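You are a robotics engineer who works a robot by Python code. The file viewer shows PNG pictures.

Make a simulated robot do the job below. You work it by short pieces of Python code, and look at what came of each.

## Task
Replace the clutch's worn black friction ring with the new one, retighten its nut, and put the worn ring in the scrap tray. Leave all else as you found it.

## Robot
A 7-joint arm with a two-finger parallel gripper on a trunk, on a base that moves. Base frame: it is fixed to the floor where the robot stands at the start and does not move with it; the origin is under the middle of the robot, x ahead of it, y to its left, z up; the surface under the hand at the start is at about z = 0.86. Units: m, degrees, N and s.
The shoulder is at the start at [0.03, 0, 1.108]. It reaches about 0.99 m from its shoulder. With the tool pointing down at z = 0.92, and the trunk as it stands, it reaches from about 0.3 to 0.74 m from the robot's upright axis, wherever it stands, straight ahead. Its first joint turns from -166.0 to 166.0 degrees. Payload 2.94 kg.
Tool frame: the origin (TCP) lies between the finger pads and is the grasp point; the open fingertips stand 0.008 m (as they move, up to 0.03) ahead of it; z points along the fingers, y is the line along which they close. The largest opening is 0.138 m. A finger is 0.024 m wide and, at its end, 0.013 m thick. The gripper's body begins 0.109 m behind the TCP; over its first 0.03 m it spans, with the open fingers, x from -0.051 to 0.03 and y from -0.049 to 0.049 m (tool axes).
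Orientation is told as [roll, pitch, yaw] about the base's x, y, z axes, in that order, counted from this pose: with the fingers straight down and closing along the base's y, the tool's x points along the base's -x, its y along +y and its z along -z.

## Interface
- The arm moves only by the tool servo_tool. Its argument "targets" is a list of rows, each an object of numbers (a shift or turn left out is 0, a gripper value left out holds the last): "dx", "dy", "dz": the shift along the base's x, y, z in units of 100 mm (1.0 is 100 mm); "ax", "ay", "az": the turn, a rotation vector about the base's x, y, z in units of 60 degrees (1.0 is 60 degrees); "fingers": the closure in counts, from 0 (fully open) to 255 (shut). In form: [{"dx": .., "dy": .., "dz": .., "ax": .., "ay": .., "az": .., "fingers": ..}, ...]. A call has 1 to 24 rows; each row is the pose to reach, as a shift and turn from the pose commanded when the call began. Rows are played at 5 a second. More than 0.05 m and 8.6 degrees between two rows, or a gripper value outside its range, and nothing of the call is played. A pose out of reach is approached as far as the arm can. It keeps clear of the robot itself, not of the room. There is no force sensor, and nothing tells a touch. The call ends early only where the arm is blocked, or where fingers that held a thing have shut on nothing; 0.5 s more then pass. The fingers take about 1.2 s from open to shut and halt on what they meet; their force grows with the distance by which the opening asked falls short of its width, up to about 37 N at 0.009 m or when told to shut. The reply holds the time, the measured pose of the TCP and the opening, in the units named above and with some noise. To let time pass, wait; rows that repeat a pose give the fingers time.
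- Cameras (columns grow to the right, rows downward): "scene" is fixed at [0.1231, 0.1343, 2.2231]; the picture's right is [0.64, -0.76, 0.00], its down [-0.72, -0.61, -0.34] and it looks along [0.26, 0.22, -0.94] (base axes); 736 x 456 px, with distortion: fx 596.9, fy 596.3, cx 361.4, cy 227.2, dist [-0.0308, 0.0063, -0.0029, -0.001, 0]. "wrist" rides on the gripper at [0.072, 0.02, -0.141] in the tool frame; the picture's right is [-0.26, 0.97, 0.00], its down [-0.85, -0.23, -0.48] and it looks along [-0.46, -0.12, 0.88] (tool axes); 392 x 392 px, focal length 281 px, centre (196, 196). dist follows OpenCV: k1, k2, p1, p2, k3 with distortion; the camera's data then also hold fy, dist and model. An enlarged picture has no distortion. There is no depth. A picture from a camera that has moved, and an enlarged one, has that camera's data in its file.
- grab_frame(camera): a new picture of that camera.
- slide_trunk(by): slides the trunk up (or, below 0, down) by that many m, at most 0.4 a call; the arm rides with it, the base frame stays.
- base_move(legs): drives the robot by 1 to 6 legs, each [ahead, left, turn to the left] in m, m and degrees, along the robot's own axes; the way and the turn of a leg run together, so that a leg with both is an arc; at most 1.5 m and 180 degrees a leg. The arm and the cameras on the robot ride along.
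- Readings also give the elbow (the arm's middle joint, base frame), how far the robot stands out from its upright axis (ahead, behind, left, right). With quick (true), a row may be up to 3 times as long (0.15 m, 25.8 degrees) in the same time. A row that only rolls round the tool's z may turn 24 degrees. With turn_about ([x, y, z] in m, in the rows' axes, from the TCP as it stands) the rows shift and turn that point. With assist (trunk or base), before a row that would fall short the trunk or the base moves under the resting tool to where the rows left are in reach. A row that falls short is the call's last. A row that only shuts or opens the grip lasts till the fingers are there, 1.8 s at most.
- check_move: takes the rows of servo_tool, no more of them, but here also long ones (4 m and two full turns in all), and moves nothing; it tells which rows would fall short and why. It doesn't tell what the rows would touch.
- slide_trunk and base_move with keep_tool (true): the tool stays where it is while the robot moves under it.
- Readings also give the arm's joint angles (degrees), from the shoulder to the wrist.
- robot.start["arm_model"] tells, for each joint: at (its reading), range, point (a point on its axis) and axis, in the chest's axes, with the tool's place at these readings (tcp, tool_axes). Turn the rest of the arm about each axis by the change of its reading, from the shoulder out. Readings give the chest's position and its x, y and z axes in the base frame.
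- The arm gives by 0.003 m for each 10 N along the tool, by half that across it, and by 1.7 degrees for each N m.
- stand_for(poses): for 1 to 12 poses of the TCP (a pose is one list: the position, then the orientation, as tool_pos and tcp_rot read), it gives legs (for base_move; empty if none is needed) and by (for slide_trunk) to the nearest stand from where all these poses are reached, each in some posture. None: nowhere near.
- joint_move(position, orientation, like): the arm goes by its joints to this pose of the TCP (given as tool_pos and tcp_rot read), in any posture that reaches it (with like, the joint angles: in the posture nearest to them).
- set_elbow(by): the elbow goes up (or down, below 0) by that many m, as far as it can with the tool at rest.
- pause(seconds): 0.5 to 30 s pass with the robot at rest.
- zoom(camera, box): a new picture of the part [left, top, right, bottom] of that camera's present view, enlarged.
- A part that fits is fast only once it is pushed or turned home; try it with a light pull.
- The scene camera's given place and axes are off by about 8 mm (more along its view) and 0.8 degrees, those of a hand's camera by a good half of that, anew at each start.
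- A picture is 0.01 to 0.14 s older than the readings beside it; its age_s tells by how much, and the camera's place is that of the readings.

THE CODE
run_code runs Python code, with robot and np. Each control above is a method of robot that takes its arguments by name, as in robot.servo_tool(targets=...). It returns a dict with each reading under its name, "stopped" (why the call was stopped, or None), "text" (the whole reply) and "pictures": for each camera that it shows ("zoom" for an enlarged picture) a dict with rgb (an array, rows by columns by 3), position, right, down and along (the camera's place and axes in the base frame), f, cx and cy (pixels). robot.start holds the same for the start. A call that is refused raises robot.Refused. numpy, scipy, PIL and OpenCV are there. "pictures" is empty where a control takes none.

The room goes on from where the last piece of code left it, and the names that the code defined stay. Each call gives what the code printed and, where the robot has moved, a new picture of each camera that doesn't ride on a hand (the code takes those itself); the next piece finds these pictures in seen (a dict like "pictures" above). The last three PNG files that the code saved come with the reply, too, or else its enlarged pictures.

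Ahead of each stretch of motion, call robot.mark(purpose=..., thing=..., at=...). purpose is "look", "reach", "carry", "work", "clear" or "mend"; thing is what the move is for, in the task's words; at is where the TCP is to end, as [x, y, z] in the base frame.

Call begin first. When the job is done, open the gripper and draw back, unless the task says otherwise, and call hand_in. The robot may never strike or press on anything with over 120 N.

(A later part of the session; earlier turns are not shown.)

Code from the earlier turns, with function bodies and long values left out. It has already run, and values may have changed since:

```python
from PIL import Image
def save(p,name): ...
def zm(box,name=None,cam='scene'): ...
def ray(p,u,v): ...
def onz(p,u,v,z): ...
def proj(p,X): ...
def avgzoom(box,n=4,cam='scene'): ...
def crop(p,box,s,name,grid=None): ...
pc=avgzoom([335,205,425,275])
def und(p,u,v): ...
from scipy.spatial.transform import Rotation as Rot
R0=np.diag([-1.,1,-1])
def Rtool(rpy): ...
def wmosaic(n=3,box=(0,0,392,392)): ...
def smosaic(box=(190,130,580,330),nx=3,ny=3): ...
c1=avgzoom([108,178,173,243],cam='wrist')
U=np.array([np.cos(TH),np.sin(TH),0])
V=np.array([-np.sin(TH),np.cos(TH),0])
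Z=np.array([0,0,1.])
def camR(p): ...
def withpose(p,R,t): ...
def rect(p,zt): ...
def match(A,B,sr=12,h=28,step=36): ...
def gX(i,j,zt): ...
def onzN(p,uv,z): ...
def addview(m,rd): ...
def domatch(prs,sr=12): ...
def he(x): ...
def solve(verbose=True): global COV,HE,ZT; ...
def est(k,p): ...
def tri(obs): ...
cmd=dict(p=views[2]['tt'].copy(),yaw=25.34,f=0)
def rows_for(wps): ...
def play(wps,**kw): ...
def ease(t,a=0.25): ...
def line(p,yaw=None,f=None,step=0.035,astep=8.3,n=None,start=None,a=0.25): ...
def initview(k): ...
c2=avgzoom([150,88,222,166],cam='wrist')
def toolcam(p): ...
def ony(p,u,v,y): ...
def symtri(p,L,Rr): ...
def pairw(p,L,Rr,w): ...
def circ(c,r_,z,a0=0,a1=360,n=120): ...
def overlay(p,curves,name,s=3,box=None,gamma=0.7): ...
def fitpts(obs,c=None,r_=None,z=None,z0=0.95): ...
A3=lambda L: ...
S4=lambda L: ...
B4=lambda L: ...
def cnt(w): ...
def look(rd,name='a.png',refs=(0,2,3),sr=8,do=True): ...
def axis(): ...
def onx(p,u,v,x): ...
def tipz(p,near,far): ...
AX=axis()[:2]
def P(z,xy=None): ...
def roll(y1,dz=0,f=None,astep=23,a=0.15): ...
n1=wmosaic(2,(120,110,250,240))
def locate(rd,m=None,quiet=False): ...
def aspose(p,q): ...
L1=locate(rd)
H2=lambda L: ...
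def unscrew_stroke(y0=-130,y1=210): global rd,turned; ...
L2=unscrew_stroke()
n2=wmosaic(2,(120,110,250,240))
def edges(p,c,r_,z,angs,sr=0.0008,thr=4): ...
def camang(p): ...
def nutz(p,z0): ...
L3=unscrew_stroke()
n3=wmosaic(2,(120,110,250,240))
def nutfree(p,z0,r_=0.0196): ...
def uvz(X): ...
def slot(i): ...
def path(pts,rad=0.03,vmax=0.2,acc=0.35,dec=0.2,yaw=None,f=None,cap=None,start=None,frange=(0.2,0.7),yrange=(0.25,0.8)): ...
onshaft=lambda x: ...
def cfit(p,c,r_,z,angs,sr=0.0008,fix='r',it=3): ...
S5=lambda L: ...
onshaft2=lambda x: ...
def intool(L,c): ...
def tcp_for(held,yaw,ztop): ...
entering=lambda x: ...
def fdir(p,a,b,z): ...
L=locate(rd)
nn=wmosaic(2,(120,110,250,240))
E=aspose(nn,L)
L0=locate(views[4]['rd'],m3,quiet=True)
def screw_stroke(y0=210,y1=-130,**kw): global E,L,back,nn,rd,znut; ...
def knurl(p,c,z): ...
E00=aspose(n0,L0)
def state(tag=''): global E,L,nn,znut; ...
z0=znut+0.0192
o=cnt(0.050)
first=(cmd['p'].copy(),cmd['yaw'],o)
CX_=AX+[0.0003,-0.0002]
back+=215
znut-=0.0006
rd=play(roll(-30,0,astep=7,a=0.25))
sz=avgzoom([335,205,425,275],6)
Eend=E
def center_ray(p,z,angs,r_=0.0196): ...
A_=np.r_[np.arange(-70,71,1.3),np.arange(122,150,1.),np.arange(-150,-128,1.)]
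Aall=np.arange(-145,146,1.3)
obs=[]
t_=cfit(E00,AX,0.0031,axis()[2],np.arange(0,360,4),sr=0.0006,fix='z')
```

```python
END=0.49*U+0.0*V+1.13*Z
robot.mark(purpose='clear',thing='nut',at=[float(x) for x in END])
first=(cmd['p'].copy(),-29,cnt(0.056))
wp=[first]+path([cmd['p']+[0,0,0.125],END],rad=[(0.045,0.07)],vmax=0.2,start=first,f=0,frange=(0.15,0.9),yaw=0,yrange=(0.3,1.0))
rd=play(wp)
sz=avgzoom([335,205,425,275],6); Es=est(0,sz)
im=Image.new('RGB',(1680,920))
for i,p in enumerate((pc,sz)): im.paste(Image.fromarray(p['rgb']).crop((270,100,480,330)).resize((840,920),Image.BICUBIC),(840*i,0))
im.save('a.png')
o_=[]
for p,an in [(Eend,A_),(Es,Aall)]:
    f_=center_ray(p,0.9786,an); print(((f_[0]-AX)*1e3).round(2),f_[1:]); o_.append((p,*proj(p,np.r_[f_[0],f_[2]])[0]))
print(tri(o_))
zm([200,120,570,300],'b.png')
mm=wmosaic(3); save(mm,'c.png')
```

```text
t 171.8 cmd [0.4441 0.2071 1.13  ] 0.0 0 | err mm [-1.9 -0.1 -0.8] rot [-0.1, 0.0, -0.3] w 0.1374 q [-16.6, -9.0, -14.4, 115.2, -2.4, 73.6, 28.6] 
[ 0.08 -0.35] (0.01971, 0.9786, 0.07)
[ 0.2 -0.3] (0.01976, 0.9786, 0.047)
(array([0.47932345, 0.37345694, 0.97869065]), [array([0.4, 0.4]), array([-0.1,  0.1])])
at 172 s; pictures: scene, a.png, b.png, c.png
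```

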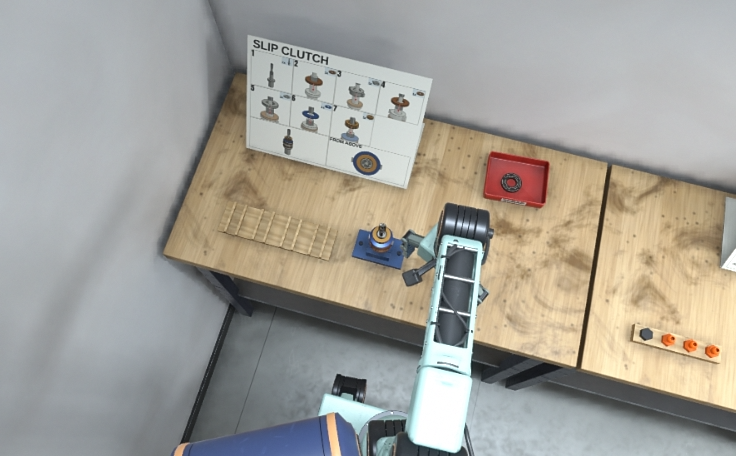

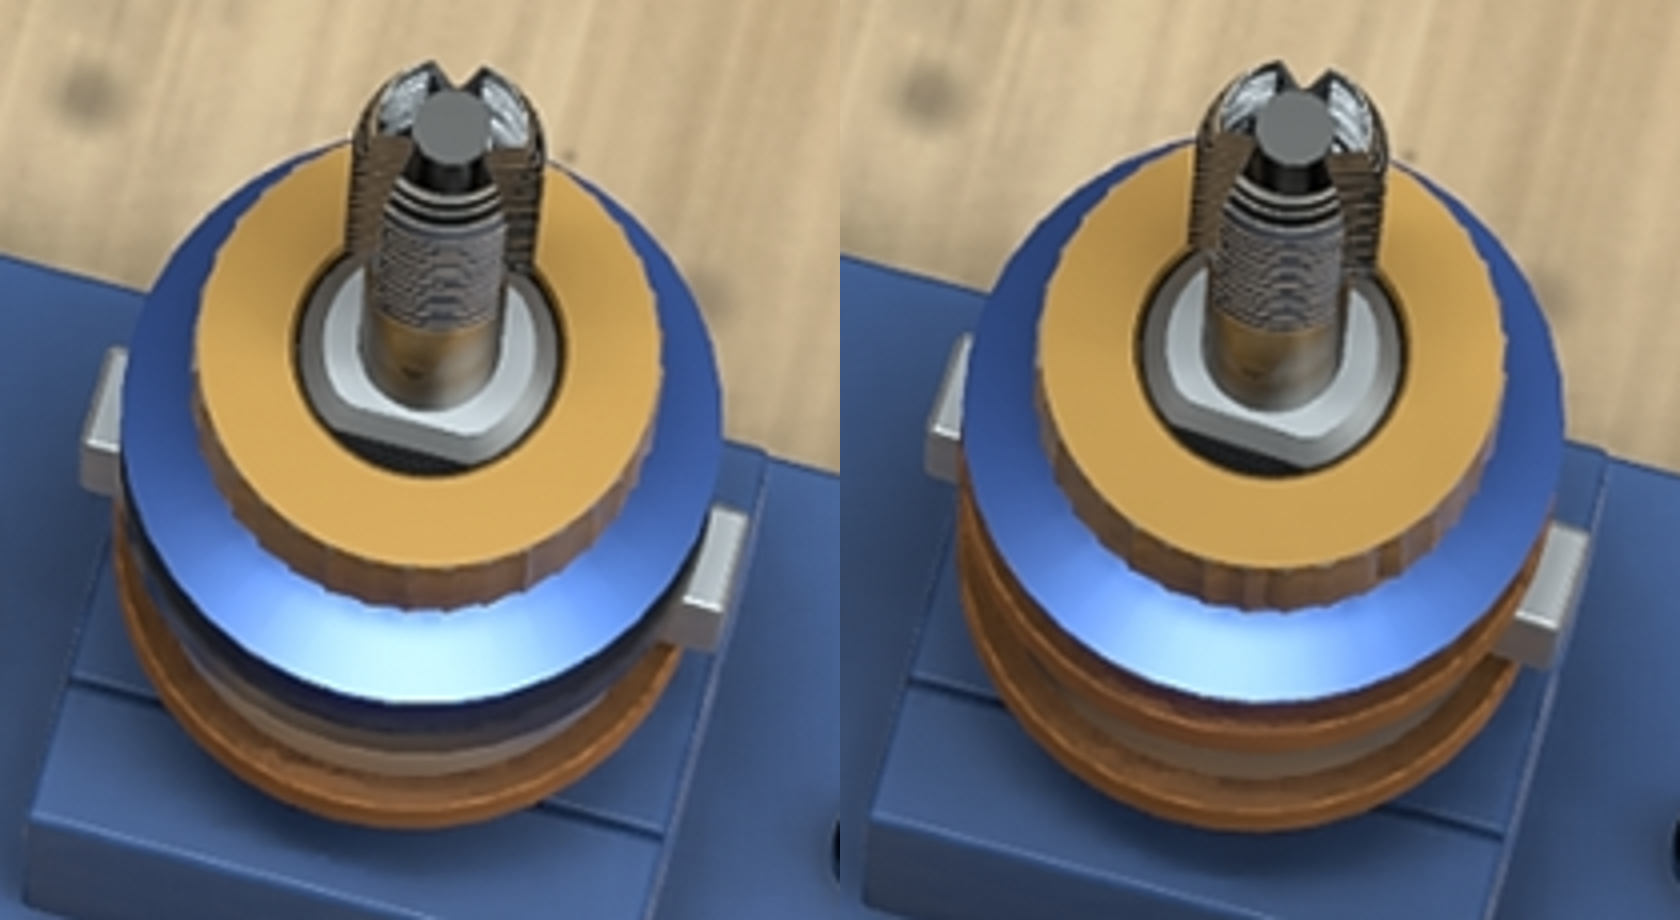

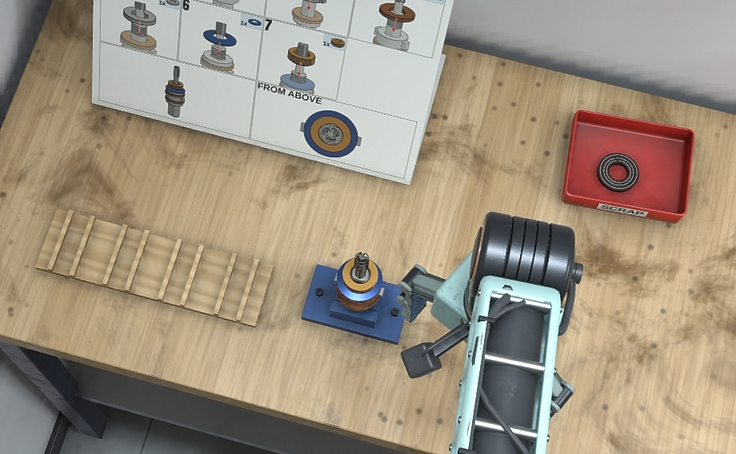

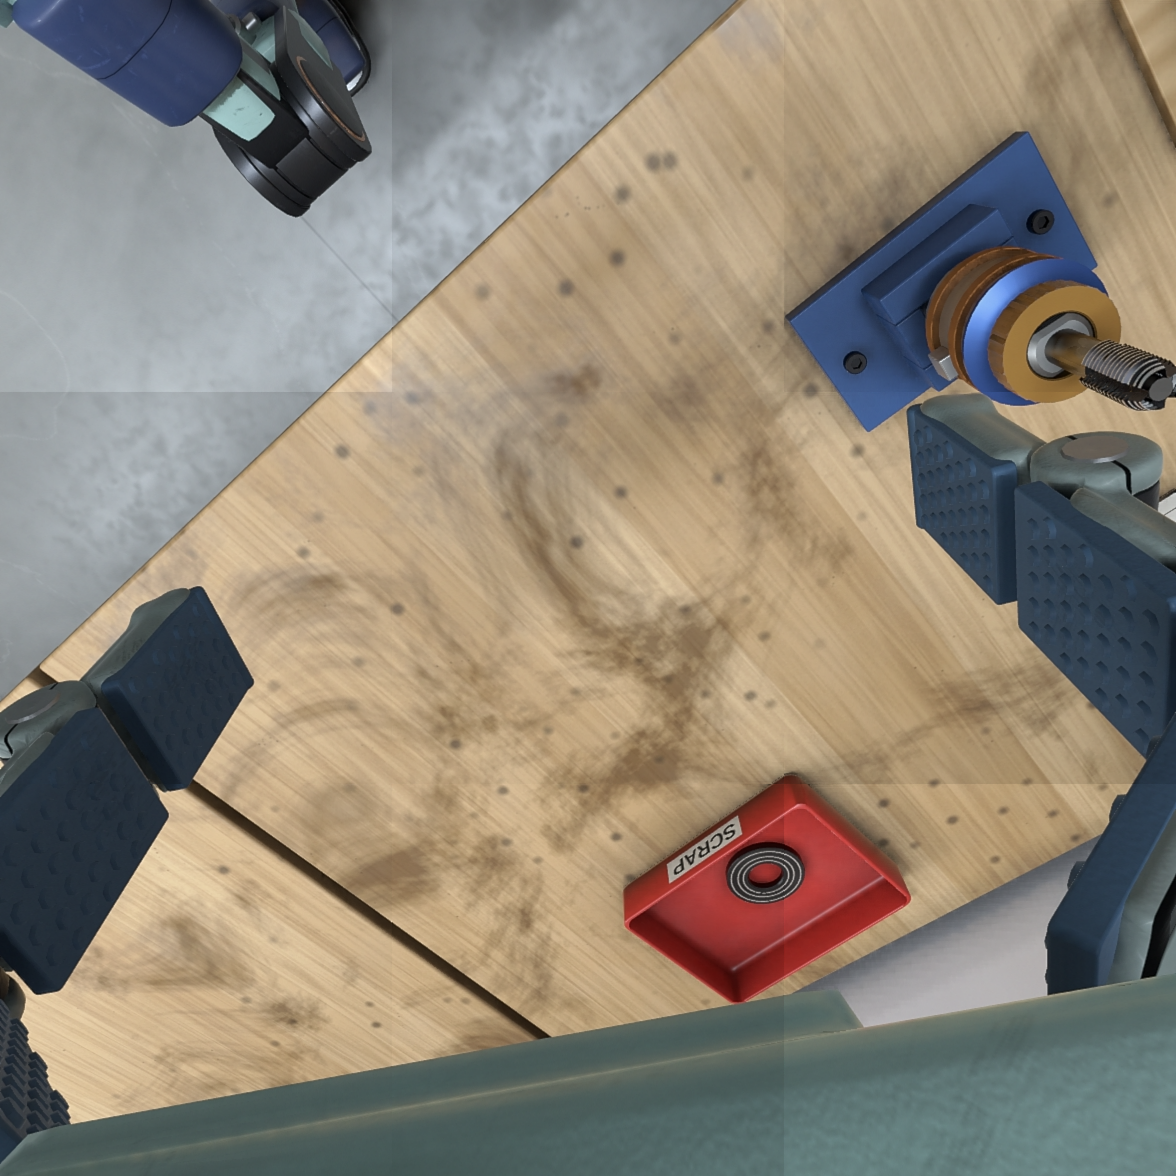

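Request:
hand_in()

```text
Handed in.
```

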